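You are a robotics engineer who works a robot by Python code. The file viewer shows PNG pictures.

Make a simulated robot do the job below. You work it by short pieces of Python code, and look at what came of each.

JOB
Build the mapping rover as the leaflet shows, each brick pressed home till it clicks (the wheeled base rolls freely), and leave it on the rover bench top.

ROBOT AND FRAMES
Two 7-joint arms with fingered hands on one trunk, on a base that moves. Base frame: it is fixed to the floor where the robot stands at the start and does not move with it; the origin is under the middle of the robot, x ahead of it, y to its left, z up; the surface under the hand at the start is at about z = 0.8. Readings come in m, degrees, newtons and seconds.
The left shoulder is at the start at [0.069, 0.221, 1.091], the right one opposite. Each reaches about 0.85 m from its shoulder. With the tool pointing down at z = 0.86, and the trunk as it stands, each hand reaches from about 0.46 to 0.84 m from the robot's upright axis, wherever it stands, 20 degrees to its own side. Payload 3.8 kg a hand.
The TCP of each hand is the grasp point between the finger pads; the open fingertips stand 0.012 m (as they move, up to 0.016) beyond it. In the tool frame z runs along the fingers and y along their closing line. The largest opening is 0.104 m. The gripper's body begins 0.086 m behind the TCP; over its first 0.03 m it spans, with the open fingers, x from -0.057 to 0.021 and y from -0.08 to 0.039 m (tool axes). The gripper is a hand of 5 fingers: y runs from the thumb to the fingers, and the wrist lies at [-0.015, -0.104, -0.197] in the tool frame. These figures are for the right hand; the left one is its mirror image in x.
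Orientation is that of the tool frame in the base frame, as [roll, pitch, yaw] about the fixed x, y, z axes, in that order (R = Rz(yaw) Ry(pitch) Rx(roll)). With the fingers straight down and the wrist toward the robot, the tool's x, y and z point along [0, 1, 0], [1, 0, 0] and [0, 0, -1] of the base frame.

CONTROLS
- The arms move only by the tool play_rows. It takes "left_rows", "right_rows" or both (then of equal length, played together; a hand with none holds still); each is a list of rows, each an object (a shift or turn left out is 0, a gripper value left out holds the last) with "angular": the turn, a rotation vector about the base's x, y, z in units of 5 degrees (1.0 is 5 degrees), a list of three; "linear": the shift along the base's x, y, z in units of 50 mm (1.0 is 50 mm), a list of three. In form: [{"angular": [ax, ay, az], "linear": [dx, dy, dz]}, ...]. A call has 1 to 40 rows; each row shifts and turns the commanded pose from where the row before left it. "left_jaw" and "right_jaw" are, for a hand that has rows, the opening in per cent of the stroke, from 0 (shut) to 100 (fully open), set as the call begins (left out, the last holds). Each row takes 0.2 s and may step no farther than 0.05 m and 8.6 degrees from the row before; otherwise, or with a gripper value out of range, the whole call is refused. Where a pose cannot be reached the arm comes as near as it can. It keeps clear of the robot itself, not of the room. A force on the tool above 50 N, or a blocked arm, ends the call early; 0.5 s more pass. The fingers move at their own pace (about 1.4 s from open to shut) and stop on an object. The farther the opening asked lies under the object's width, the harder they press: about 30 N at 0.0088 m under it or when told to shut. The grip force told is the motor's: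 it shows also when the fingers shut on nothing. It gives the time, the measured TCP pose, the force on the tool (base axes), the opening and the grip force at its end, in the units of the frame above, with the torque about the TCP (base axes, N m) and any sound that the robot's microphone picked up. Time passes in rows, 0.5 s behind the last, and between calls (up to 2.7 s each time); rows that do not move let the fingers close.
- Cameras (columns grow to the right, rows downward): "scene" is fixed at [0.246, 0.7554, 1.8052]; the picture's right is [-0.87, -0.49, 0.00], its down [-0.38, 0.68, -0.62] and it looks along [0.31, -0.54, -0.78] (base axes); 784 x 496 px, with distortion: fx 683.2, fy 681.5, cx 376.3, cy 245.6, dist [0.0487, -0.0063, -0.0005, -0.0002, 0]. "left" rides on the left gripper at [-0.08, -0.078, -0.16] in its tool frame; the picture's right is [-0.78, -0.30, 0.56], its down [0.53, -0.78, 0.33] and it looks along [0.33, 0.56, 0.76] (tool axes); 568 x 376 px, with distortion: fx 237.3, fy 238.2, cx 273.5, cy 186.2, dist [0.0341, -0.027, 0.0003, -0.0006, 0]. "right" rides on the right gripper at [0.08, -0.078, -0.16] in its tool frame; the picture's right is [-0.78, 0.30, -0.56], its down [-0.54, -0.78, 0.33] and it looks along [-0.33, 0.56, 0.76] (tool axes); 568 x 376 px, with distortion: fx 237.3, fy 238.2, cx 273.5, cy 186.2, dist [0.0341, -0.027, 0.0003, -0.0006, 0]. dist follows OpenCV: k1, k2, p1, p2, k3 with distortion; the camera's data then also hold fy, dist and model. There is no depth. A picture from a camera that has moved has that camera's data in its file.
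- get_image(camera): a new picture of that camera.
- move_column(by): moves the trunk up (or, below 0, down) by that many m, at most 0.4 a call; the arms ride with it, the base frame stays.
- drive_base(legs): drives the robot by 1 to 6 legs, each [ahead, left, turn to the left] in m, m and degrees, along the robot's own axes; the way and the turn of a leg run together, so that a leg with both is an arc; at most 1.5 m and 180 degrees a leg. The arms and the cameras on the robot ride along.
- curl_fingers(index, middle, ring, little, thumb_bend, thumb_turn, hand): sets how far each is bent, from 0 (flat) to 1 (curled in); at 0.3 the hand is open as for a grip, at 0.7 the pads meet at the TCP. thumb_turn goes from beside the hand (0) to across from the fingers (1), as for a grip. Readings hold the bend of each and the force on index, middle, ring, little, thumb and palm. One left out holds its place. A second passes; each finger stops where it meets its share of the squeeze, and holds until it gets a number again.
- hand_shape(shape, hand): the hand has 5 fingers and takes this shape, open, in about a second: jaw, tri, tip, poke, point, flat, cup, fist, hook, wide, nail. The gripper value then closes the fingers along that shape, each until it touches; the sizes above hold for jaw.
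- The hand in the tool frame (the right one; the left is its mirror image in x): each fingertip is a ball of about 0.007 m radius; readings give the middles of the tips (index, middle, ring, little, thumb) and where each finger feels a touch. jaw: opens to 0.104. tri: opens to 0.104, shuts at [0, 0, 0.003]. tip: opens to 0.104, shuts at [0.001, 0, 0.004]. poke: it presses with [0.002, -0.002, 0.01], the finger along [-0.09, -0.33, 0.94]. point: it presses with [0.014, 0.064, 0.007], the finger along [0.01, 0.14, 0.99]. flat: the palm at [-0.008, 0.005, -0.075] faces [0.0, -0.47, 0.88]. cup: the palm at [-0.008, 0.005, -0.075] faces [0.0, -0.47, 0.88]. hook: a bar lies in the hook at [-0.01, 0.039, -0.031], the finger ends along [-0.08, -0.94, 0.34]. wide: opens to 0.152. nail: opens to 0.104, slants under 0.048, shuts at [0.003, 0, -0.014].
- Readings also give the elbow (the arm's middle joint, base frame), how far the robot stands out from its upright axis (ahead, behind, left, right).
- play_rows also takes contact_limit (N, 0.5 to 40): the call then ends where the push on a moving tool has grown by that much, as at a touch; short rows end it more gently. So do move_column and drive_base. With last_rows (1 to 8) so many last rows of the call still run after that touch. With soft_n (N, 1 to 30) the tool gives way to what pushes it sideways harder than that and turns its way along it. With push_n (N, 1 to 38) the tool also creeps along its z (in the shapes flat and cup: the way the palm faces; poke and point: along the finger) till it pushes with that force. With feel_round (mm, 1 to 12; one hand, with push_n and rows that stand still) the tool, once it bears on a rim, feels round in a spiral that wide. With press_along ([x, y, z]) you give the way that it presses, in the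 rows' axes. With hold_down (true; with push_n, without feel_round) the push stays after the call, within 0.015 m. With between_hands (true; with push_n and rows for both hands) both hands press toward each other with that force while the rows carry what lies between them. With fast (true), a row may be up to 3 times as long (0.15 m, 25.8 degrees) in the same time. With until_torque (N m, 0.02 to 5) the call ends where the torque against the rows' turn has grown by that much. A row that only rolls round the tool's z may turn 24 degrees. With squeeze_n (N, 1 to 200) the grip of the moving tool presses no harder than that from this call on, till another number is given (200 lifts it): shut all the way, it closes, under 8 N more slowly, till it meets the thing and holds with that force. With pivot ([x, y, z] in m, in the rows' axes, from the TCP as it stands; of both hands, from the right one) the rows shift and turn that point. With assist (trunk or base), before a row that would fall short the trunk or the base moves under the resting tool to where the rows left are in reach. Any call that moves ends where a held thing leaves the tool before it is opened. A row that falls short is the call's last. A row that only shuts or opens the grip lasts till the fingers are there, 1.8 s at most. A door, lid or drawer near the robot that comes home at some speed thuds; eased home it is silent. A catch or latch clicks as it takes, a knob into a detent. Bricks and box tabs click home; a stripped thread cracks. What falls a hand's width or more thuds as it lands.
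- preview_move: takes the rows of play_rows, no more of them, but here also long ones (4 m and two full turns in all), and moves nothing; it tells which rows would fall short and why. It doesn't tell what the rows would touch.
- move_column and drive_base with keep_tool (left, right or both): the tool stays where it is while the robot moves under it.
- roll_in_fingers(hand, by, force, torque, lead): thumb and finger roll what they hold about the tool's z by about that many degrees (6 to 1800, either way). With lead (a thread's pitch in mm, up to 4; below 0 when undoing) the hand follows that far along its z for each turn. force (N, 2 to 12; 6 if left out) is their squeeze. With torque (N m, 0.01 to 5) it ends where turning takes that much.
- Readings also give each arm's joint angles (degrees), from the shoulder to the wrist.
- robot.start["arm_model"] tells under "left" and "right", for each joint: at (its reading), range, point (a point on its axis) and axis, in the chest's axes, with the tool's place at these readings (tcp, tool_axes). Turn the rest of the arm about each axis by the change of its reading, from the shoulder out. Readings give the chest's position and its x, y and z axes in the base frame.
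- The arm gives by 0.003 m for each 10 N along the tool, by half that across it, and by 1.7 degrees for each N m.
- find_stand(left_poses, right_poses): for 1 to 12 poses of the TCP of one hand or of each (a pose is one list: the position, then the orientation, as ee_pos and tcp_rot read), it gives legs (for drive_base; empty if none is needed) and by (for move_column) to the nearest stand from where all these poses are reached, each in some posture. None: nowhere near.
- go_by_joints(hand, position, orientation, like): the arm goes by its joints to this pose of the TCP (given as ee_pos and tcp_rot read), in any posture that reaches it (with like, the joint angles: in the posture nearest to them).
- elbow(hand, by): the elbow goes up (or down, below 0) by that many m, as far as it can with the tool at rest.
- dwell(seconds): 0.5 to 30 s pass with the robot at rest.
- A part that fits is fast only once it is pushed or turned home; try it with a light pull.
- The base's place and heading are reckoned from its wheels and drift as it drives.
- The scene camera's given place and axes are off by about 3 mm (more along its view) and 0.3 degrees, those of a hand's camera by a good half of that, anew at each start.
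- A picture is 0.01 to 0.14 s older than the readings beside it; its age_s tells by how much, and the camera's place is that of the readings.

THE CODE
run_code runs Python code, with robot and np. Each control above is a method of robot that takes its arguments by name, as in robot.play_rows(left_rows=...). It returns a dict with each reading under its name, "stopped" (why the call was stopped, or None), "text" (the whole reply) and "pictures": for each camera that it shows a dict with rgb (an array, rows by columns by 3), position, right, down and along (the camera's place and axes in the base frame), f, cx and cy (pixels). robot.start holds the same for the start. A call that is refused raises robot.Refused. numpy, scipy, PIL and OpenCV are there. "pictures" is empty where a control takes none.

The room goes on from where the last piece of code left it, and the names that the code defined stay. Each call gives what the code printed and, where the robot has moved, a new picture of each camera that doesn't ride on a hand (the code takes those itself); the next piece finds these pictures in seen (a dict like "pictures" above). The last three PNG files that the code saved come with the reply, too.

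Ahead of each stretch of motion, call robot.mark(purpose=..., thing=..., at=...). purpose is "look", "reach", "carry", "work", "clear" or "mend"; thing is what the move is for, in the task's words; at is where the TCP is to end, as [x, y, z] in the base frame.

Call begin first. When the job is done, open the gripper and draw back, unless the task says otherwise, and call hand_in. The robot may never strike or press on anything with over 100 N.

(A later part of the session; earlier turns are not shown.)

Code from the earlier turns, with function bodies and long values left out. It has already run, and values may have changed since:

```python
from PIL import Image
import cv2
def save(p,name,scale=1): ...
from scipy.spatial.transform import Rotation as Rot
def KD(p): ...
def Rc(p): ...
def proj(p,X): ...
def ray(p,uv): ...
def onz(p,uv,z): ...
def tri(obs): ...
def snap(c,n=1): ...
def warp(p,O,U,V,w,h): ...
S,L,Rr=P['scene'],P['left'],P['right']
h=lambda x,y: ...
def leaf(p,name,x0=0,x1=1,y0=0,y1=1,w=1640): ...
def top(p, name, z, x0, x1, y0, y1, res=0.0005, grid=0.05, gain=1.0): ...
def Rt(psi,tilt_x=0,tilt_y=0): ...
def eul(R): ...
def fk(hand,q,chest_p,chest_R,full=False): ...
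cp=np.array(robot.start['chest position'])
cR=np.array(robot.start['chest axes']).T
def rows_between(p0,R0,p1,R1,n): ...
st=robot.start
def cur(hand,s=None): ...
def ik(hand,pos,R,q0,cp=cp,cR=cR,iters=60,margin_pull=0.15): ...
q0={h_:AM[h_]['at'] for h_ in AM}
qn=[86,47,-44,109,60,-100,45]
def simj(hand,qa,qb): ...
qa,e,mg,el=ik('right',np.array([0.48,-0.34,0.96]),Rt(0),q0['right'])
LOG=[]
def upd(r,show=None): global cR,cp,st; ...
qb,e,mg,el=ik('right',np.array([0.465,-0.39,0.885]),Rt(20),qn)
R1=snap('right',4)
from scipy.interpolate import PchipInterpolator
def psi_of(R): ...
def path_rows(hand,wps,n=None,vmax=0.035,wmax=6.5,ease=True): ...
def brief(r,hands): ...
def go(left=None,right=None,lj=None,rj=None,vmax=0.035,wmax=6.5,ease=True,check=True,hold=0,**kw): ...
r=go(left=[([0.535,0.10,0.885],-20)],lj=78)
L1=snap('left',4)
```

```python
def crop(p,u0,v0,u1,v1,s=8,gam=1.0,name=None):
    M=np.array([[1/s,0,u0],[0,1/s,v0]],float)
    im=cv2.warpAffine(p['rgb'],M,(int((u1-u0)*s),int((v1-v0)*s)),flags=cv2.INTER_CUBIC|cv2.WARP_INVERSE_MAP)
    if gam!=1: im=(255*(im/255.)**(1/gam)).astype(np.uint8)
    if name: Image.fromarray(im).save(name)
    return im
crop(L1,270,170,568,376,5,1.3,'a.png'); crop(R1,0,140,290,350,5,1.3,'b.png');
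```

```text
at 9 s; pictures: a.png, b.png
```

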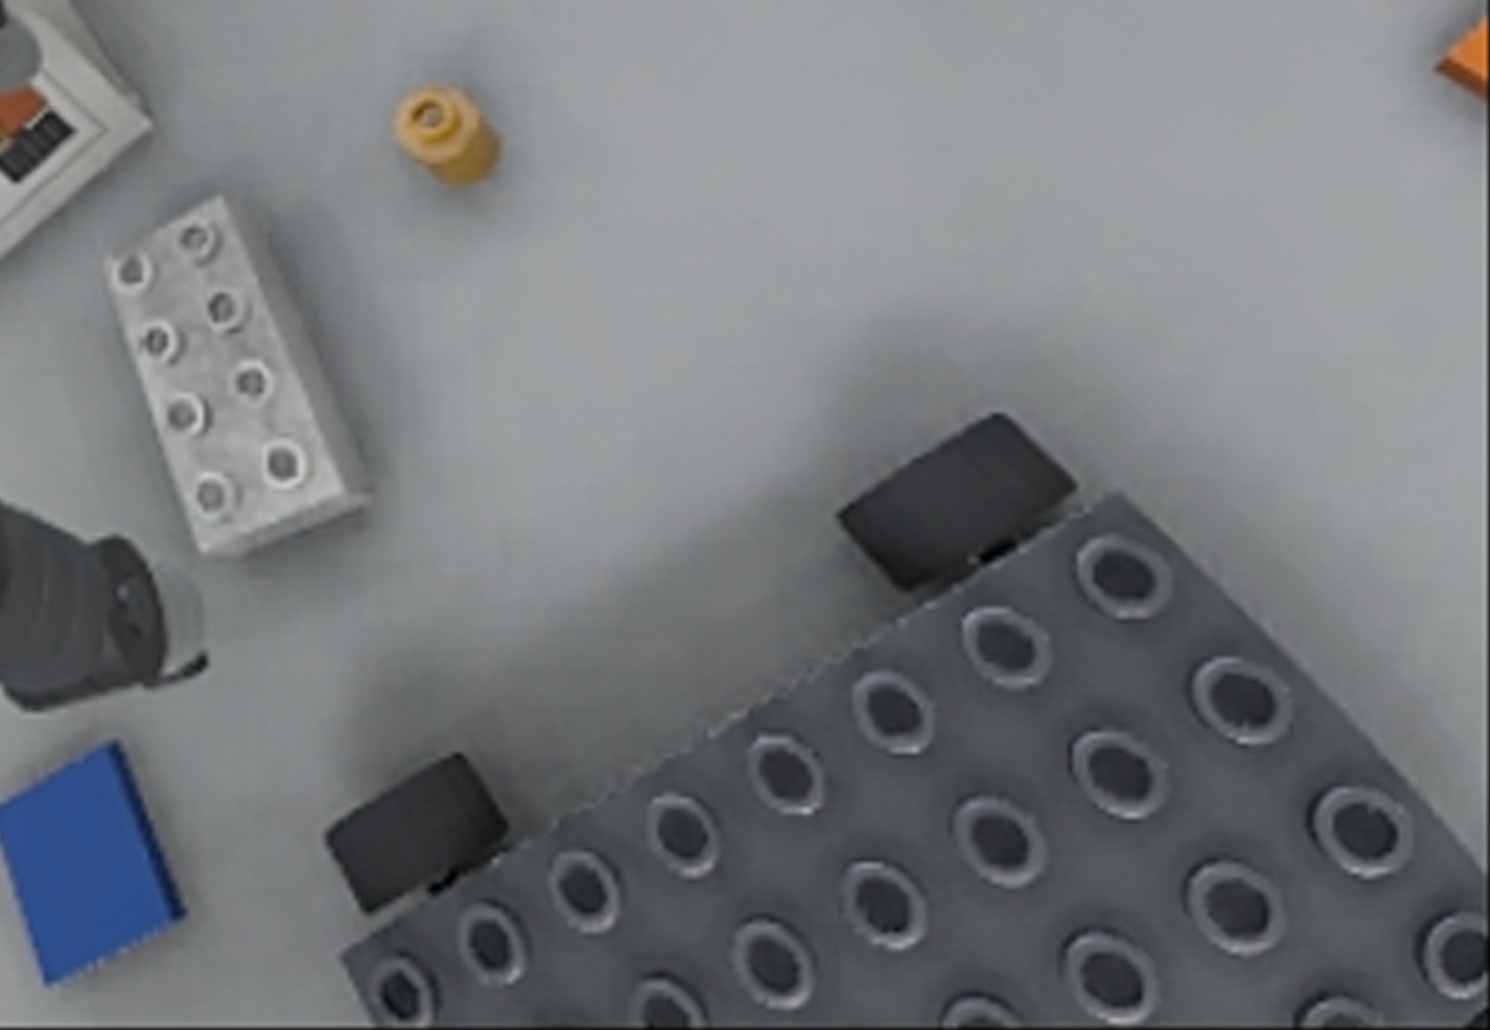

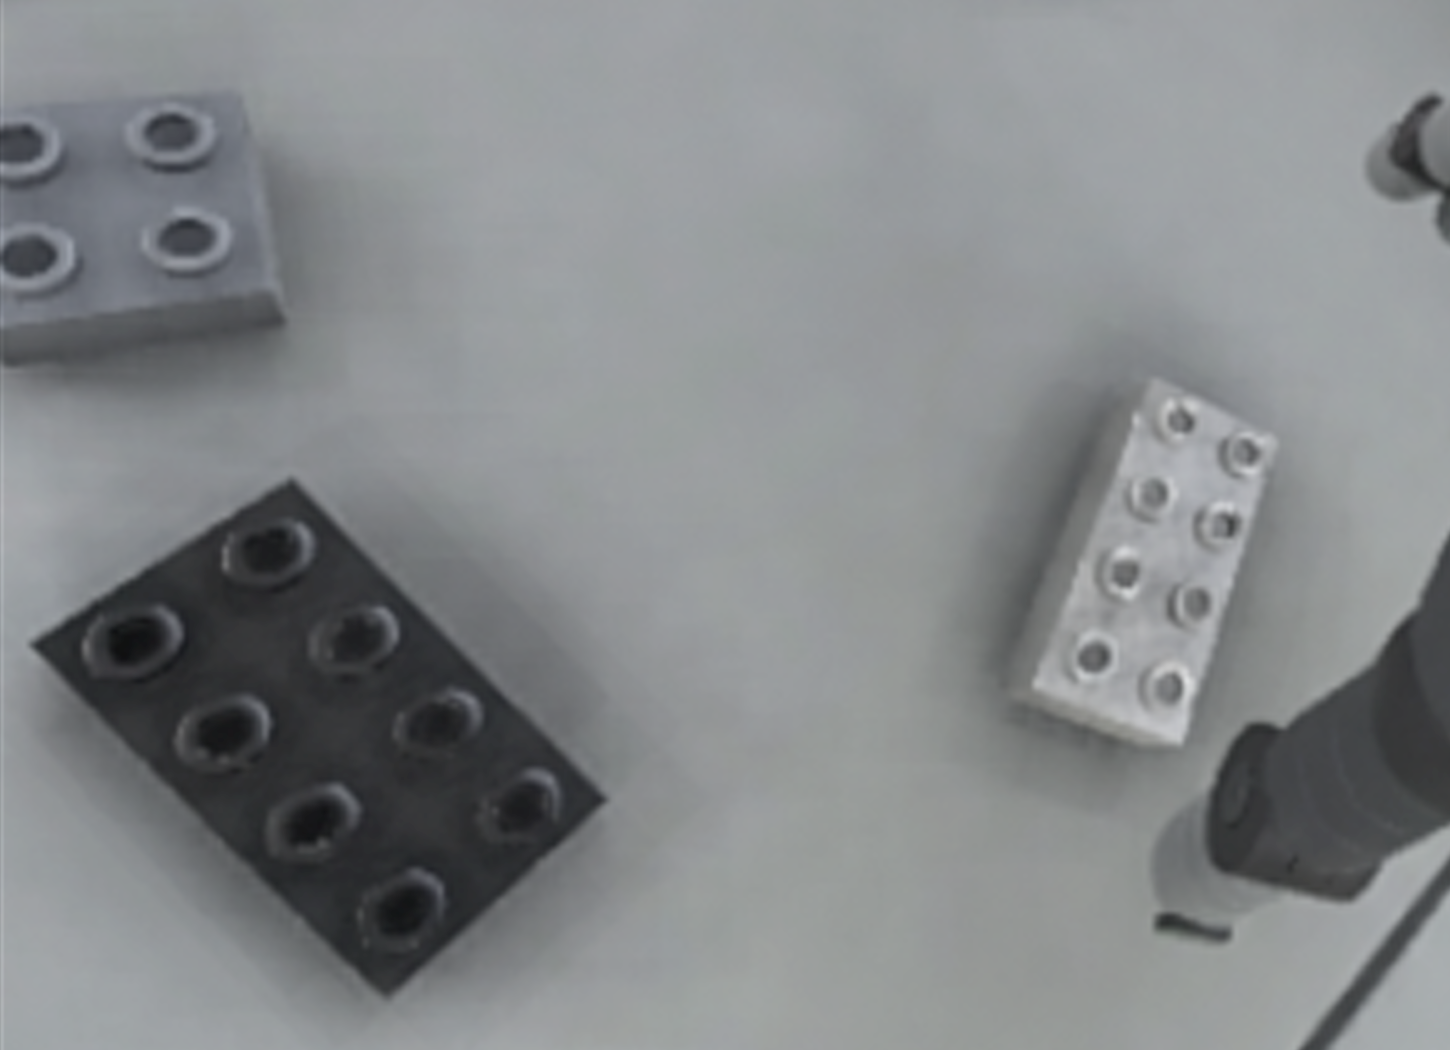

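```python
src=r'''
import numpy as np, cv2
from scipy.spatial.transform import Rotation as Rot
from scipy.optimize import least_squares
from scipy.ndimage import map_coordinates, gaussian_filter
from PIL import Image
DIM=dict(pitch=0.016,hb=0.0192,hp=0.0064,hs=0.004,gap=0.0001,zt=0.80,hbase=0.03,lip=0.0034)
CAL={'left':np.zeros(6),'right':np.zeros(6),'scene':np.zeros(6)}
def cam(p,cal=None):
    c=CAL[p['cam']] if cal is None else cal
    if '_R' not in p:
        M=np.array([p['right'],p['down'],p['along']],float); u,s,vt=np.linalg.svd(M); p['_R']=u@vt
    R=p['_R']
    return p['position']+R.T@c[:3], Rot.from_rotvec(c[3:]).as_matrix()@R
def proj(p,X,cal=None):
    C,R=cam(p,cal)
    c=(np.atleast_2d(np.array(X,float))-C)@R.T
    z=np.maximum(c[:,2],1e-3)
    x=c[:,0]/z; y=c[:,1]/z
    k1,k2,p1,p2,k3=p['dist']
    r2=np.minimum(x*x+y*y,2.6); d=1+k1*r2+k2*r2*r2+k3*r2**3
    xd=x*d+2*p1*x*y+p2*(r2+2*x*x); yd=y*d+p1*(r2+2*y*y)+2*p2*x*y
    return np.stack([p['f']*xd+p['cx'],p['fy']*yd+p['cy']],1)
def ray(p,uv):
    K=np.array([[p['f'],0,p['cx']],[0,p['fy'],p['cy']],[0,0,1.]])
    n=cv2.undistortPointsIter(np.array(uv,float).reshape(-1,1,2),K,np.array(p['dist'],float),None,None,(3,50,1e-9)).reshape(-1,2)
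    d=np.c_[n,np.ones(len(n))]@cam(p)[1]
    return d/np.linalg.norm(d,axis=1,keepdims=True)
def onz(p,uv,z):
    C=cam(p)[0]; d=ray(p,uv); t=(z-C[2])/d[:,2]
    return C+d*t[:,None]
def Rz(a): return Rot.from_euler('z',a,degrees=True).as_matrix()
# kinds: (nx,ny,height key,type); local origin bottom centre, x along nx
KIND={'b24':(4,2,'hb','box'),'b22':(2,2,'hb','box'),'p22':(2,2,'hp','box'),'p44':(4,4,'hp','box'),'t22':(2,2,'hp','tile'),
      'slope':(2,4,'hb','slope'),'r11':(1,1,'hb','round'),'rp':(1,1,'hp','round'),'base':(8,4,'hbase','base')}
def geom(kind,D=None):
    D=D or DIM
    nx,ny,hk,ty=KIND[kind]; P=D['pitch']; h=D[hk]; a=nx*P/2-D['gap']; b=ny*P/2-D['gap']
    st=[] if ty=='tile' else [[(i-(nx-1)/2)*P,(j-(ny-1)/2)*P,h+D['hs']] for i in range(1 if ty=='slope' else nx) for j in range(ny)]
    if ty=='slope': prof=[(-a,0),(a,0),(a,D['lip']),(0,h),(-a,h)]
    elif ty=='base': prof=[(-a,h-D['hp']),(a,h-D['hp']),(a,h),(-a,h)]
    else: prof=[(-a,0),(a,0),(a,h),(-a,h)]
    return np.array(st).reshape(-1,3),np.array(prof),b,h,ty
def edges(kind,D=None,Cl=None):
    """list of (A,B,n1,n2,tag) local"""
    st,prof,b,h,ty=geom(kind,D); E=[]
    if ty=='round':
        r=b; N=16; ph=np.arctan2(Cl[1],Cl[0]); d=np.hypot(Cl[0],Cl[1])
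        for k in range(N):
            a0,a1=ph+2*np.pi*k/N,ph+2*np.pi*(k+1)/N; am=(a0+a1)/2; n=np.array([np.cos(am),np.sin(am),0]); t=np.array([-n[1],n[0],0])*r*np.pi/N
            E.append((n*r-t+[0,0,h],n*r+t+[0,0,h],n,np.array([0,0,1.]),'top'))
            E.append((n*r-t,n*r+t,n,np.array([0,0,-1.]),'bot'))
        if d>r:
            for s in(-1,1):
                am=ph+s*np.arccos(r/d); n=np.array([np.cos(am),np.sin(am),0]); u=np.array([np.cos(ph),np.sin(ph),0])
                E.append((n*r,n*r+[0,0,h],u,-u,'vert'))
        return E
    m=len(prof); ns=[]
    for i in range(m):
        d=prof[(i+1)%m]-prof[i]; n=np.array([d[1],0,-d[0]]); ns.append(n/np.linalg.norm(n))
    zmin=prof[:,1].min()
    def tag(A,B):
        if abs(A[2]-B[2])>1e-6: return 'vert'
        return 'bot' if abs(A[2]-zmin)<1e-6 else 'top'
    for i in range(m):
        x,z=prof[i]; x2,z2=prof[(i+1)%m]
        A,B=np.array([x,-b,z]),np.array([x,b,z]); E.append((A,B,ns[i-1],ns[i],tag(A,B)))
        for s in(-1,1):
            A,B=np.array([x,s*b,z]),np.array([x2,s*b,z2]); E.append((A,B,ns[i],np.array([0,s,0.]),tag(A,B)))
    return E
def hits(kind,R,t,X,C,grow=0.0,studs=True):
    """are segments X->C blocked by this part"""
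    st,prof,b,h,ty=geom(kind); Xl=(X-t)@R; Cl=(C-t)@R; d=Cl-Xl; d/=np.linalg.norm(d,axis=1,keepdims=True)
    out=np.zeros(len(X),bool)
    def cyl(c,r,z0,z1):
        o=Xl[:,:2]-c; A=(d[:,:2]**2).sum(1)+1e-12; B=(o*d[:,:2]).sum(1); Cc=(o**2).sum(1)-r*r; disc=B*B-A*Cc
        sq=np.sqrt(np.maximum(disc,0)); t0=(-B-sq)/A; t1=(-B+sq)/A
        za=(z0-Xl[:,2])/d[:,2]; zb=(z1-Xl[:,2])/d[:,2]
        return (disc>0)&(np.maximum(np.maximum(t0,np.minimum(za,zb)),0.0005)<np.minimum(t1,np.maximum(za,zb)))
    if grow is not None:
        if ty=='round': out|=cyl(np.zeros(2),b+grow,-grow,h+grow)
        else:
            t0=np.full(len(X),0.0005); t1=np.full(len(X),1.); m=len(prof); pl=[]
            for i in range(m):
                e=prof[(i+1)%m]-prof[i]; n=np.array([e[1],0,-e[0]]); n/=np.linalg.norm(n); pl.append((n,n[0]*prof[i][0]+n[2]*prof[i][1]))
            pl+=[(np.array([0,1.,0]),b),(np.array([0,-1.,0]),b)]
            for n,c in pl:
                den=d@n; den=np.where(np.abs(den)<1e-9,1e-9,den); tt=(c+grow-Xl@n)/den
                t0=np.where(den<0,np.maximum(t0,tt),t0); t1=np.where(den>0,np.minimum(t1,tt),t1)
            out|=t0<t1
    if studs:
        for s in st: out|=cyl(s[:2],0.0048+0.0006,h,s[2]+0.0004)
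    return out
def caps_block(caps,X,C):
    out=np.zeros(len(X),bool); d=C-X; d=d/np.linalg.norm(d,axis=1,keepdims=True)
    for c,r in caps:
        v=c-X; tt=np.maximum((v*d).sum(1),0); out|=np.linalg.norm(v-d*tt[:,None],axis=1)<r
    return out
def blocked(p,X,others,grow=0.0005):
    C=cam(p)[0]; out=np.zeros(len(X),bool)
    if len(X)==0: return out
    for k,R,t in others: out|=hits(k,R,t,X,C,grow)
    out|=caps_block(p.get('caps',[]),X,C)
    uv=proj(p,X); H,W=p['rgb'].shape[:2]
    out|=(uv[:,0]<3)|(uv[:,1]<3)|(uv[:,0]>W-4)|(uv[:,1]>H-4)
    if 'mask' in p:
        iu=np.clip(np.round(uv).astype(int),0,[W-1,H-1]); out|=p['mask'][iu[:,1],iu[:,0]]
    return out
def fimg(p):
    if '_f' not in p: p['_f']=p['rgb'].astype(np.float32)
    return p['_f']
def samp(p,uv):
    uv=uv.astype(np.float32); sh=uv.shape[:-1]; uv=uv.reshape(sh[0],-1,2)
    return cv2.remap(fimg(p),uv[...,0].copy(),uv[...,1].copy(),cv2.INTER_CUBIC,borderMode=cv2.BORDER_REPLICATE).reshape(*sh,3)
def stud_obs(p,kind,R,t,others=(),search=0.002,thr=0.45):
    st=geom(kind)[0]; out=[]
    res=0.0003; n=int((search+0.0058)/res); m=int(0.0058/res)
    g=np.mgrid[-n:n+1,-n:n+1]*res; gg=np.mgrid[-m:m+1,-m:m+1]*res; rr=np.hypot(*gg)
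    for i,s in enumerate(st):
        X=t+R@s; ring=X+np.array([[.0045,0,0],[-.0045,0,0],[0,.0045,0],[0,-.0045,0],[0,0,0]])@R.T
        if blocked(p,ring+R[:,2]*0.0003,others,0.0).any(): continue
        px=np.linalg.norm(X-cam(p)[0])/p['f']
        T=np.where(rr<0.0030,-1.0,np.where(rr<0.0047,1.0,0.0)).astype(np.float32); T=gaussian_filter(T,0.55*px/res)
        G=X+g[1][...,None]*R[:,0]+g[0][...,None]*R[:,1]
        I=samp(p,proj(p,G.reshape(-1,3)).reshape(2*n+1,2*n+1,2)).mean(-1).astype(np.float32)
        c=cv2.matchTemplate(I,T,cv2.TM_CCOEFF_NORMED,mask=(rr<0.0056).astype(np.float32)); c=np.nan_to_num(c,nan=0,posinf=0,neginf=0)
        a,b=np.unravel_index(np.argmax(c),c.shape)
        if c[a,b]<thr or a in(0,c.shape[0]-1) or b in(0,c.shape[1]-1): continue
        da=0.5*(c[a-1,b]-c[a+1,b])/(c[a-1,b]-2*c[a,b]+c[a+1,b]); db=0.5*(c[a,b-1]-c[a,b+1])/(c[a,b-1]-2*c[a,b]+c[a,b+1])
        Y=X+R[:,0]*(b+db-(n-m))*res+R[:,1]*(a+da-(n-m))*res
        out.append((i,proj(p,Y)[0],c[a,b]))
    return out
def edge_pts(p,kind,R,t,others=(),step=0.002,tags=('top','vert','bot')):
    C=cam(p)[0]; Cl=(C-t)@R; E=edges(kind,None,Cl); idx=[];fr=[];X=[];Tn=[];sil=[]
    for k,(A,B,n1,n2,tg) in enumerate(E):
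        M=(A+B)/2; v=(Cl-M)/np.linalg.norm(Cl-M); a1,a2=n1@v,n2@v
        if max(a1,a2)<0.0 or tg not in tags: continue
        if KIND[kind][3]!='round':
            if tg=='bot' and max(a1,a2)<0.12: continue
            if min(a1,a2)>0 and min(a1,a2)<0.10: continue
        Ln=np.linalg.norm(B-A); n=max(1,int((Ln-0.002)/step))
        for f in ([.5] if n==1 else np.linspace(0.0016/Ln,1-0.0016/Ln,n)):
            idx.append(k);fr.append(f);X.append(t+R@(A+(B-A)*f));Tn.append(R@(B-A)/Ln);sil.append(min(a1,a2)<=0)
    if not idx: return None
    idx,fr,X,Tn,sil=map(np.array,(idx,fr,X,Tn,sil))
    ok=~(blocked(p,X,others,-0.0003)|hits(kind,R,t,X,C,None))
    return idx[ok],fr[ok],X[ok],Tn[ok],sil[ok],Cl
def edge_obs(p,kind,R,t,others=(),rng=2.0,gmin=4.0,tags=('top','vert','bot')):
    e=edge_pts(p,kind,R,t,others,tags=tags)
    if e is None or len(e[0])==0: return None
    idx,fr,X,Tn,sil,Cl=e
    uv=proj(p,X); tn=proj(p,X+Tn*1e-4)-uv; tn/=np.linalg.norm(tn,axis=1,keepdims=True); nn=np.c_[-tn[:,1],tn[:,0]]
    s=np.arange(-rng-1,rng+1.01,0.125)
    G=uv[:,None,None,:]+s[None,:,None,None]*nn[:,None,None,:]+np.array([-1,0,1.])[None,None,:,None]*tn[:,None,None,:]
    I=samp(p,G).mean(2); d=I[:,12:]-I[:,:-12]; d=d/1.5; sc=s[6:-6]
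    g=np.abs(d.mean(-1))+0.25*np.linalg.norm(d-d.mean(-1,keepdims=True),axis=-1); g=gaussian_filter(g,(0,1.5))
    gw=g*np.exp(-0.5*(sc/(rng*0.9))**2); loc=np.zeros_like(g,bool); loc[:,1:-1]=(g[:,1:-1]>=g[:,:-2])&(g[:,1:-1]>g[:,2:])
    k=np.argmax(gw*loc,1); ar=np.arange(len(k)); gm=g[ar,k]; ok=(gm>gmin)&loc[ar,k]
    w=np.clip(gm/20,0.2,1)*np.where(sil,1,0.6)
    return dict(idx=idx[ok],fr=fr[ok],uv=(uv+nn*sc[k][:,None])[ok],n=nn[ok],w=w[ok],Cl=Cl)
def resid(p,kind,R,t,so,eo,D=None,cal=None,ws=2.0,we=1.0):
    r=[]
    if so:
        st=geom(kind,D)[0]; r.append(((proj(p,t+st[[o[0] for o in so]]@R.T,cal)-np.array([o[1] for o in so]))*ws).ravel())
    if eo is not None and len(eo['idx']):
        E=edges(kind,D,eo['Cl']); A=np.array([e[0] for e in E])[eo['idx']]; B=np.array([e[1] for e in E])[eo['idx']]
        X=t+(A+(B-A)*eo['fr'][:,None])@R.T; r.append(((proj(p,X,cal)-eo['uv'])*eo['n']).sum(1)*eo['w']*we)
    return np.concatenate(r) if r else np.zeros(0)
def overlay(p,items,s=6,pad=14,gam=1.3,box=None,obs=None,extra=(),maxw=None):
    pts=[]
    for k,R,t in items:
        st,prof,b,h,ty=geom(k); pts+= [t+R@[x,y,z] for x,z in prof for y in(-b,b)]
    uv=proj(p,pts); u0,v0=np.floor(uv.min(0)-pad); u1,v1=np.ceil(uv.max(0)+pad)
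    if box: u0,v0,u1,v1=box
    if maxw: s=min(s,maxw/max(u1-u0,v1-v0))
    im=cv2.warpAffine(p['rgb'],np.array([[1/s,0,u0],[0,1/s,v0]],float),(int((u1-u0)*s),int((v1-v0)*s)),flags=cv2.INTER_CUBIC|cv2.WARP_INVERSE_MAP)
    im=np.ascontiguousarray((255*(im/255.)**(1/gam)).astype(np.uint8))
    f=lambda q:(int(round((q[0]-u0)*s*8)),int(round((q[1]-v0)*s*8)))
    for i,(k,R,t) in enumerate(items):
        oth=[it for j,it in enumerate(items) if j!=i]+list(extra)
        e=edge_pts(p,k,R,t,oth,step=0.0015)
        if e is not None and len(e[0]):
            for q in proj(p,e[2]): cv2.circle(im,f(q),9,(255,0,255),-1,cv2.LINE_AA,3)
        for sd in geom(k)[0]:
            a=np.linspace(0,2*np.pi,10,endpoint=False); X=t+(sd+np.c_[np.cos(a),np.sin(a),0*a]*0.0039)@R.T
            for q in proj(p,X[~blocked(p,X+R[:,2]*0.0003,oth,0)]) if (~blocked(p,X+R[:,2]*0.0003,oth,0)).any() else []: cv2.circle(im,f(q),8,(0,255,0),-1,cv2.LINE_AA,3)
    return im
def tile_imgs(ims,name,W=1500):
    rows=[];curr=[];w=0
    for im in ims:
        if w+im.shape[1]>W and curr: rows.append(curr);curr=[];w=0
        curr.append(im);w+=im.shape[1]+4
    rows.append(curr)
    Wt=max(sum(i.shape[1]+4 for i in r) for r in rows); out=np.zeros((sum(max(i.shape[0] for i in r)+4 for r in rows),Wt,3),np.uint8); y=0
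    for r in rows:
        x=0
        for i in r: out[y:y+i.shape[0],x:x+i.shape[1]]=i; x+=i.shape[1]+4
        y+=max(i.shape[0] for i in r)+4
    Image.fromarray(out).save(name)
'''
open('vis.py','w').write(src); exec(src)
S['cam']='scene';L['cam']='left';L1['cam']='left';Rr['cam']='right';R1['cam']='right'
S1=snap('scene',4);S1['cam']='scene'
PARTS={'base':['base',0.413,0.083,-100],'W1':['b24',0.540,0.100,-20],'W2':['b24',0.583,-0.097,102],'W3':['b24',0.465,-0.392,19],
'slope':['slope',0.566,-0.246,-44],'K24':['b24',0.360,-0.316,90],'tA':['t22',0.498,0.191,-9],'tB':['t22',0.394,-0.178,2],'p44':['p44',0.735,-0.044,20],
'O22':['b22',0.507,-0.118,-10],'aA':['r11',0.535,0.035,0],'aB':['r11',0.317,-0.394,0],'Kp':['p22',0.570,0.235,14],'GA':['b22',0.515,0.306,-3],'GB':['b22',0.383,-0.242,-20],
'red':['b22',0.512,0.375,28],'K22':['b22',0.431,0.250,42],'green':['rp',0.567,0.362,0],'rA':['r11',0.437,0.380,0],'rB':['r11',0.698,-0.166,0],'tO':['t22',0.416,-0.077,-4],'blue':['b22',0.638,0.003,36]}
def item(n): k,x,y,a=PARTS[n]; return (k,Rz(a),np.array([x,y,DIM['zt']]))
tile_imgs([overlay(L1,[item(n) for n in PARTS],s=2.6,box=(0,0,568,376))],'a.png')
tile_imgs([overlay(R1,[item(n) for n in PARTS],s=2.6,box=(0,0,568,376))],'b.png')
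tile_imgs([overlay(S1,[item(n) for n in PARTS],s=4,box=(300,110,650,460))],'c.png')
```

```text
at 9 s; pictures: a.png, b.png, c.png
```

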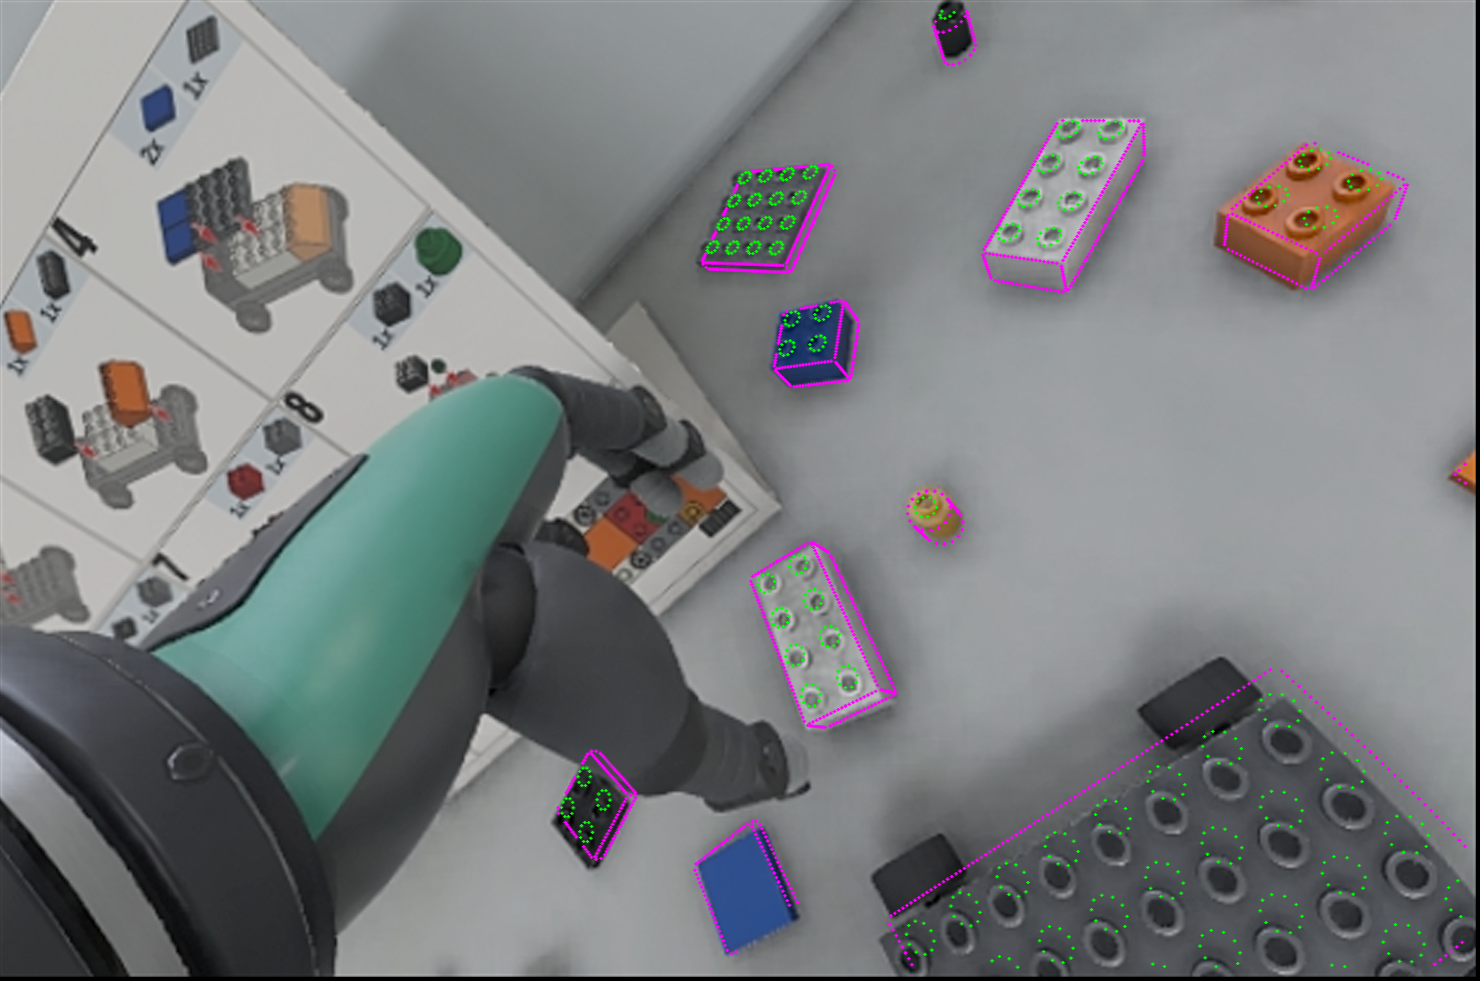

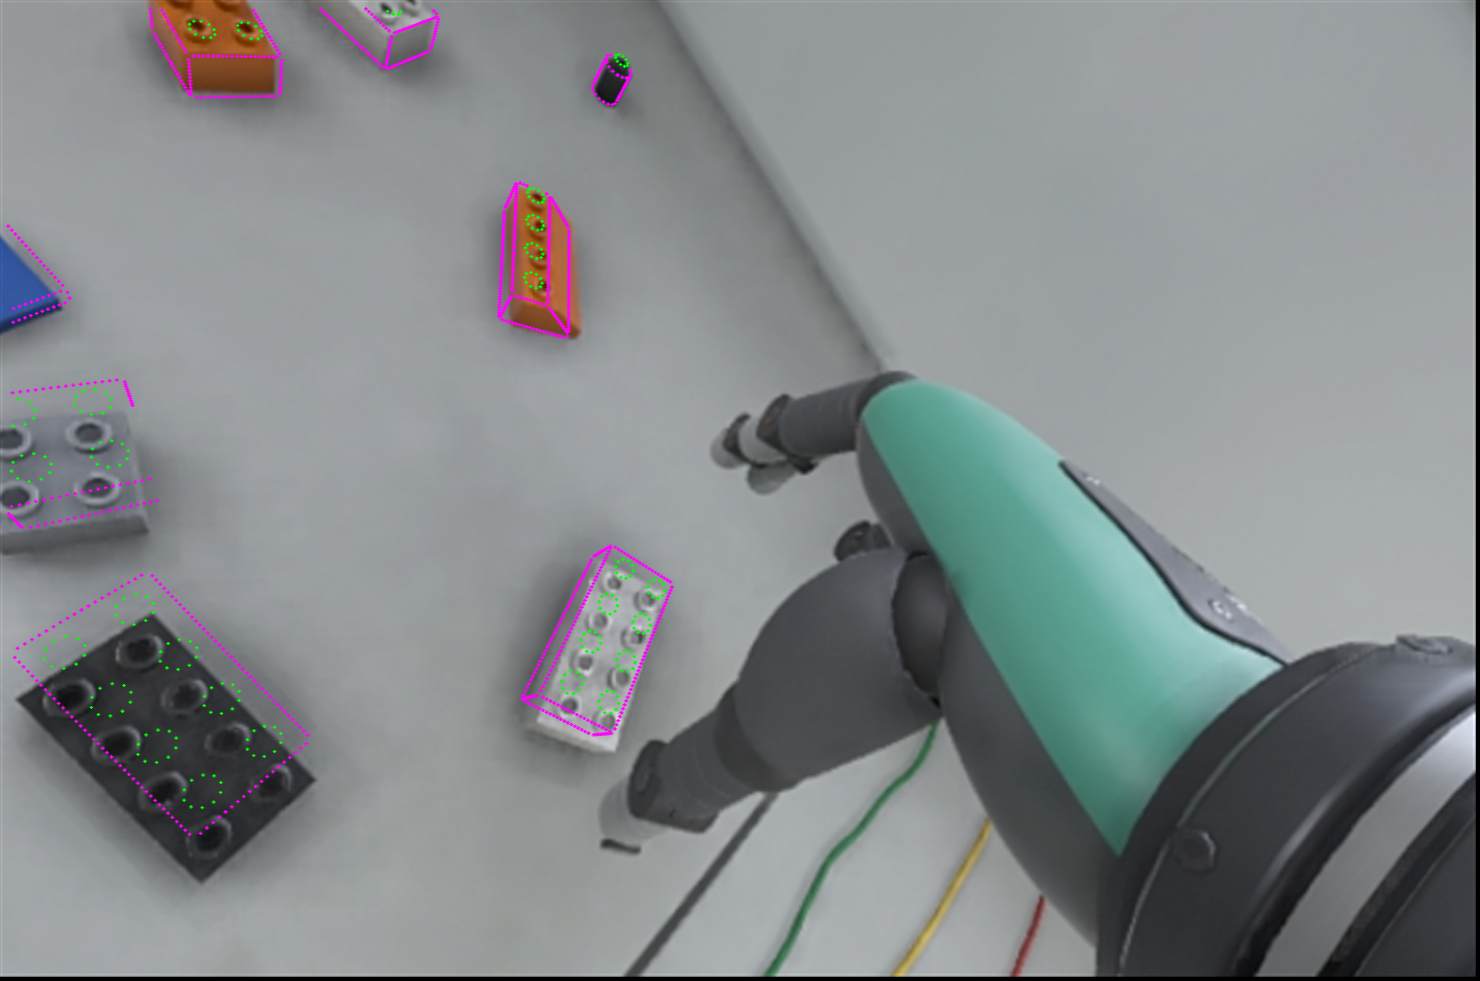

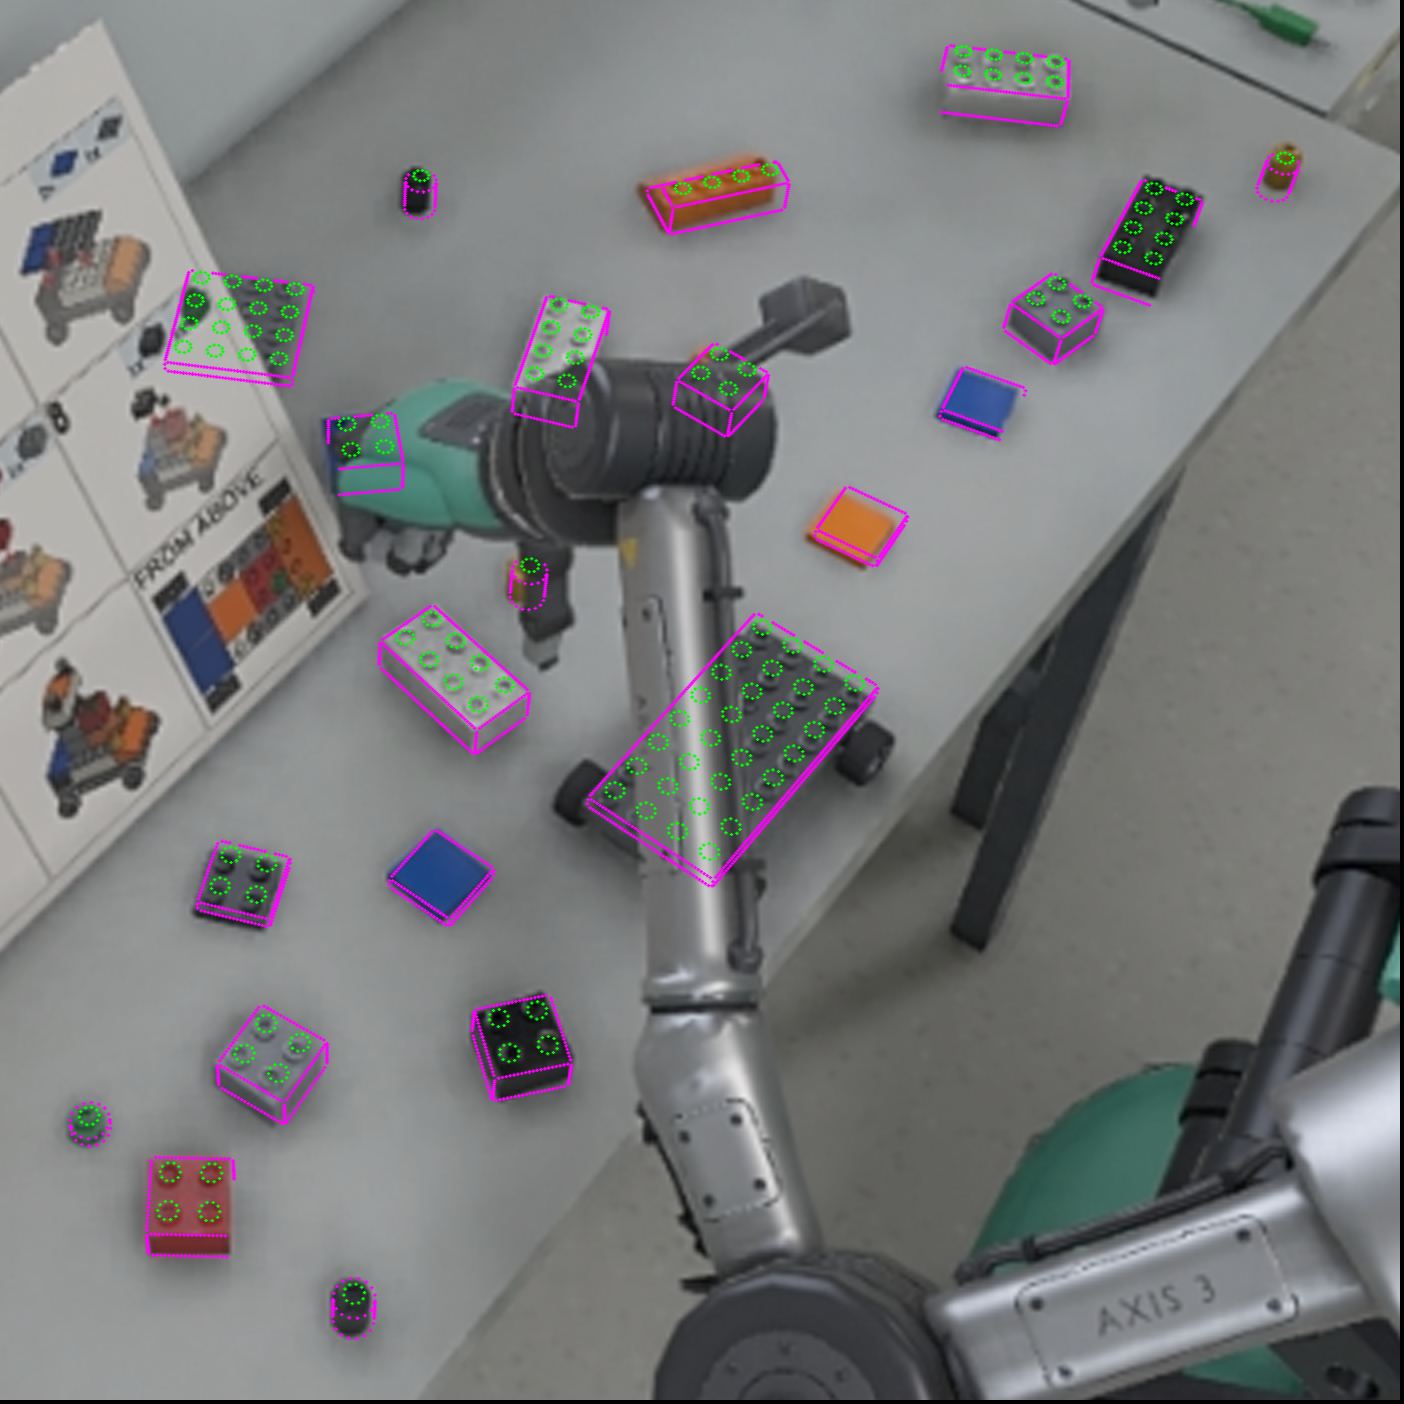

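```python
src2=r'''
HP=np.array([(0,475),(110,485),(285,340),(370,282),(420,278),(442,330),(420,412),(470,432),(528,488),(535,540),(500,618),(380,555),(268,712),(268,752),(0,752)],float)
def prep(p,c,s=None):
    p['cam']=c
    if c=='scene': return p
    s=s or st
    pos=np.array(s[c+'_ee_pos']); R=Rot.from_euler('xyz',s[c+'_tcp_rot'],degrees=True).as_matrix()
    # finer tool pose from the camera's own data
    p['tool']=(pos,R); p['tips']=np.array(s[c+'_fingertips']); p['t']=s['t']
    Q=HP.copy()
    if c=='right':
        Q[:,0]=1094-Q[:,0]; Q[Q[:,0]>1090,0]=1140
    m=np.zeros(p['rgb'].shape[:2],np.uint8); cv2.fillPoly(m,[np.round(Q/2).astype(np.int32)],1); p['mask']=m>0
    caps=[]
    for hd in('left','right'):
        pos=np.array(s[hd+'_ee_pos']); R=Rot.from_euler('xyz',s[hd+'_tcp_rot'],degrees=True).as_matrix(); T=np.array(s[hd+'_fingertips'])
        for i in(0,1):
            if T[i][2]<-0.035: continue
            k=np.array([T[i][0],0.040+0.35*T[i][1],-0.034])
            for f in np.linspace(0,1,8): caps.append((pos+R@(T[i]+(k-T[i])*f),0.0078+0.002*f))
        k=np.array([0,-0.034+0.12*T[4][1],-0.075])
        for f in np.linspace(0,1,14): caps.append((pos+R@(T[4]+(k-T[4])*f),0.0082+0.008*f))
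    p['caps']=caps
    return p
def look(c,n=4): return prep(snap(c,n),c)
def gradmap(p):
    if '_g' not in p:
        f=cv2.GaussianBlur(fimg(p),(0,0),0.8)
        p['_g']=(cv2.Sobel(f,cv2.CV_32F,1,0)/8,cv2.Sobel(f,cv2.CV_32F,0,1)/8)
    return p['_g']
def coarse(p,kind,R,t,others=(),rng=0.008,ang=(0,),step=0.0007):
    gx,gy=gradmap(p); best=(-1,R,t); g=np.arange(-rng,rng+1e-9,step); dx,dy=[v.ravel() for v in np.meshgrid(g,g)]; D=np.c_[dx,dy,0*dx]
    for a in ang:
        Ra=Rz(a)@R; e=edge_pts(p,kind,Ra,t,others,step=0.003)
        if e is None or len(e[0])<4: continue
        X,Tn=e[2],e[3]; w=np.where(e[4],1,0.5)
        uv=proj(p,X); tn=proj(p,X+Tn*1e-4)-uv; tn/=np.linalg.norm(tn,axis=1,keepdims=True)
        U=proj(p,(X[None]+D[:,None]).reshape(-1,3)).reshape(len(D),len(X),2).astype(np.float32)
        f=lambda im:cv2.remap(im,U[...,0].copy(),U[...,1].copy(),cv2.INTER_LINEAR)
        gg=np.linalg.norm(-f(gx)*tn[None,:,1,None]+f(gy)*tn[None,:,0,None],axis=-1)
        sc=(np.sqrt(gg)*w).sum(1)/w.sum(); k=np.argmax(sc)
        if sc[k]>best[0]: best=(sc[k],Ra,t+D[k])
    return best[1],best[2]
def fit(ps,kind,R,t,others=(),sig=(1,1,1e-6,1e-4,1e-4,90),rngs=(2.5,1.8,1.4),tags=('top','vert','bot'),search=0.002,studs=True):
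    """sig: prior sigma of dx,dy,dz (m), rx,ry,rz (deg), world axes"""
    if isinstance(ps,dict): ps=[ps]
    sig=np.array(sig,float)
    if KIND[kind][3]=='round': sig[5]=1e-4
    R0,t0=R,np.array(t,float); sc=np.r_[[1e-3]*3,[1.]*3]; free=sig>np.r_[[1e-5]*3,[1e-3]*3]; x=np.zeros(free.sum())
    def pose(x):
        y=np.zeros(6); y[free]=x; y=y*sc; return Rot.from_rotvec(y[3:],degrees=True).as_matrix()@R0,t0+y[:3]
    for rg in rngs:
        R,t=pose(x)
        O=[(p,stud_obs(p,kind,R,t,others,search) if studs and p['cam']!='scene' else [],edge_obs(p,kind,R,t,others,rg,tags=tags)) for p in ps]
        f=lambda x:np.concatenate([resid(p,kind,*pose(x),so,eo) for p,so,eo in O]+[0.3*x*sc[free]/sig[free]])
        sol=least_squares(f,x,loss='cauchy',f_scale=0.4,diff_step=None,x_scale=1.0); x=sol.x
    R,t=pose(x); r=f(x)[:-len(x)]
    return R,t,O,(round(float(np.median(np.abs(r))),2) if len(r) else None,[len(o[1]) for o in O],[0 if o[2] is None else len(o[2]['idx']) for o in O])
def yaw(R): return np.degrees(np.arctan2(R[1,0],R[0,0]))
'''
open('vis2.py','w').write(src2); exec(src2)
prep(L,'left',robot.start);prep(Rr,'right',robot.start);prep(L1,'left');prep(R1,'right')
PARTS['base'][1]=0.410; DIM['hbase']=0.026
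for n in ['GB','K24','W3']: PARTS[n][1]-=0.005
IM={'L':L,'L1':L1,'Rr':Rr,'R1':R1,'S1':S1}
VIS={'L':['base','W1','tA','p44','aA','Kp','K22','rA','rB','blue','W2'],'L1':['base','W1','W2','tA','p44','O22','aA','Kp','blue'],
'Rr':['W2','slope','p44','O22','rB','tO','blue'],'R1':['W3','slope','K24','GB','O22','rB','tB'],
'S1':['W1','W3','slope','K24','tA','tB','aB','Kp','GA','GB','red','K22','green','rA','rB','tO']}
OBS={}; ims=[]
for k,ns in VIS.items():
    for n in ns:
        kd,R,t=item(n); R,t=coarse(IM[k],kd,R,t,rng=0.007,ang=(-3,0,3) if KIND[kd][3]!='round' else (0,))
        R,t,O,q=fit(IM[k],kd,R,t); OBS[k,n]=(O[0],R,t)
        print(k,n,np.round(t[:2]*1000,1),round(yaw(R),1),q)
        if k!='S1': ims.append(overlay(IM[k],[(kd,R,t)],s=4,pad=5,maxw=330))
tile_imgs(ims,'a.png')
```

```text
L base [410.5  90. ] -101.1 (0.26, [25], [137])
L W1 [538.8 100.4] -22.7 (0.14, [8], [116])
L tA [497.2 191.5] -15.8 (0.16, [0], [60])
L p44 [740.2 -41.5] 20.0 (0.11, [16], [159])
L aA [537.   34.3] 0.0 (0.14, [1], [40])
L Kp [569.5 240.5] 16.2 (0.24, [2], [90])
L K22 [429.5 250. ] 49.3 (0.16, [4], [106])
L rA [435.9 382. ] 0.0 (0.28, [1], [38])
L rB [ 701.2 -167.2] 0.0 (0.27, [1], [35])
L blue [640.1   4.9] 38.5 (0.15, [4], [100])
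L W2 [583.1 -96.9] 102.6 (0.1, [6], [106])
L1 base [409.   88.2] -101.5 (0.18, [11], [29])
L1 W1 [537.9  99.9] -22.6 (0.11, [8], [149])
L1 W2 [582.9 -98.2] 102.8 (0.13, [8], [135])
L1 tA [496.4 191.3] -15.4 (0.14, [0], [60])
L1 p44 [740.8 -42.7] 20.1 (0.13, [15], [153])
L1 O22 [ 509.5 -116.6] -12.7 (0.09, [4], [102])
L1 aA [536.5  33.5] 0.0 (0.25, [1], [40])
L1 Kp [568.9 240.2] 16.1 (0.09, [0], [35])
L1 blue [640.4   3.9] 37.9 (0.16, [4], [76])
Rr W2 [579.6 -99.1] 102.6 (0.11, [8], [123])
Rr slope [ 568.3 -250. ] -39.5 (0.16, [3], [144])
Rr p44 [736.4 -43.4] 20.2 (0.1, [10], [122])
Rr O22 [ 506.5 -118.2] -12.4 (0.24, [4], [57])
Rr rB [ 698.  -168.9] 0.0 (0.26, [0], [36])
Rr tO [413.7 -77.6] -6.1 (0.09, [0], [44])
Rr blue [636.4   2.5] 37.8 (0.11, [4], [86])
R1 W3 [ 458.9 -394.8] 24.0 (0.12, [8], [148])
R1 slope [ 567.7 -248.5] -39.8 (0.15, [4], [154])
R1 K24 [ 354.6 -320.9] 90.1 (0.36, [0], [63])
R1 GB [ 370.6 -245.5] -26.7 (0.09, [0], [35])
R1 O22 [ 506.6 -116.1] -13.5 (0.15, [2], [79])
R1 rB [ 697.5 -167.6] 0.0 (0.31, [1], [35])
R1 tB [ 390.6 -180.1] 2.4 (0.02, [0], [25])
S1 W1 [540.2  99.8] -22.9 (0.1, [0], [148])
S1 W3 [ 463.2 -388.6] 23.8 (0.12, [0], [122])
S1 slope [ 571.7 -244.9] -40.5 (0.21, [0], [134])
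S1 K24 [ 359.8 -320.6] 90.3 (0.1, [0], [76])
S1 tA [499.1 191.2] -14.9 (0.34, [0], [90])
S1 tB [ 395.9 -176.5] 2.7 (0.1, [0], [60])
S1 aB [ 317.2 -402.7] 0.0 (0.23, [0], [36])
S1 Kp [570.8 239. ] 16.0 (0.15, [0], [87])
S1 GA [516.  308.3] -8.8 (0.05, [0], [99])
S1 GB [ 381.7 -243.5] -26.0 (0.13, [0], [96])
S1 red [512.6 375. ] 30.7 (0.12, [0], [72])
S1 K22 [431.5 249.4] 48.4 (0.17, [0], [106])
S1 green [568.1 363.4] 0.0 (0.16, [0], [28])
S1 rA [438.3 380.2] 0.0 (0.28, [0], [40])
S1 rB [ 701.4 -167.4] 0.0 (0.22, [0], [35])
S1 tO [418.6 -72.1] -6.0 (0.22, [0], [90])
at 9 s; pictures: a.png
```

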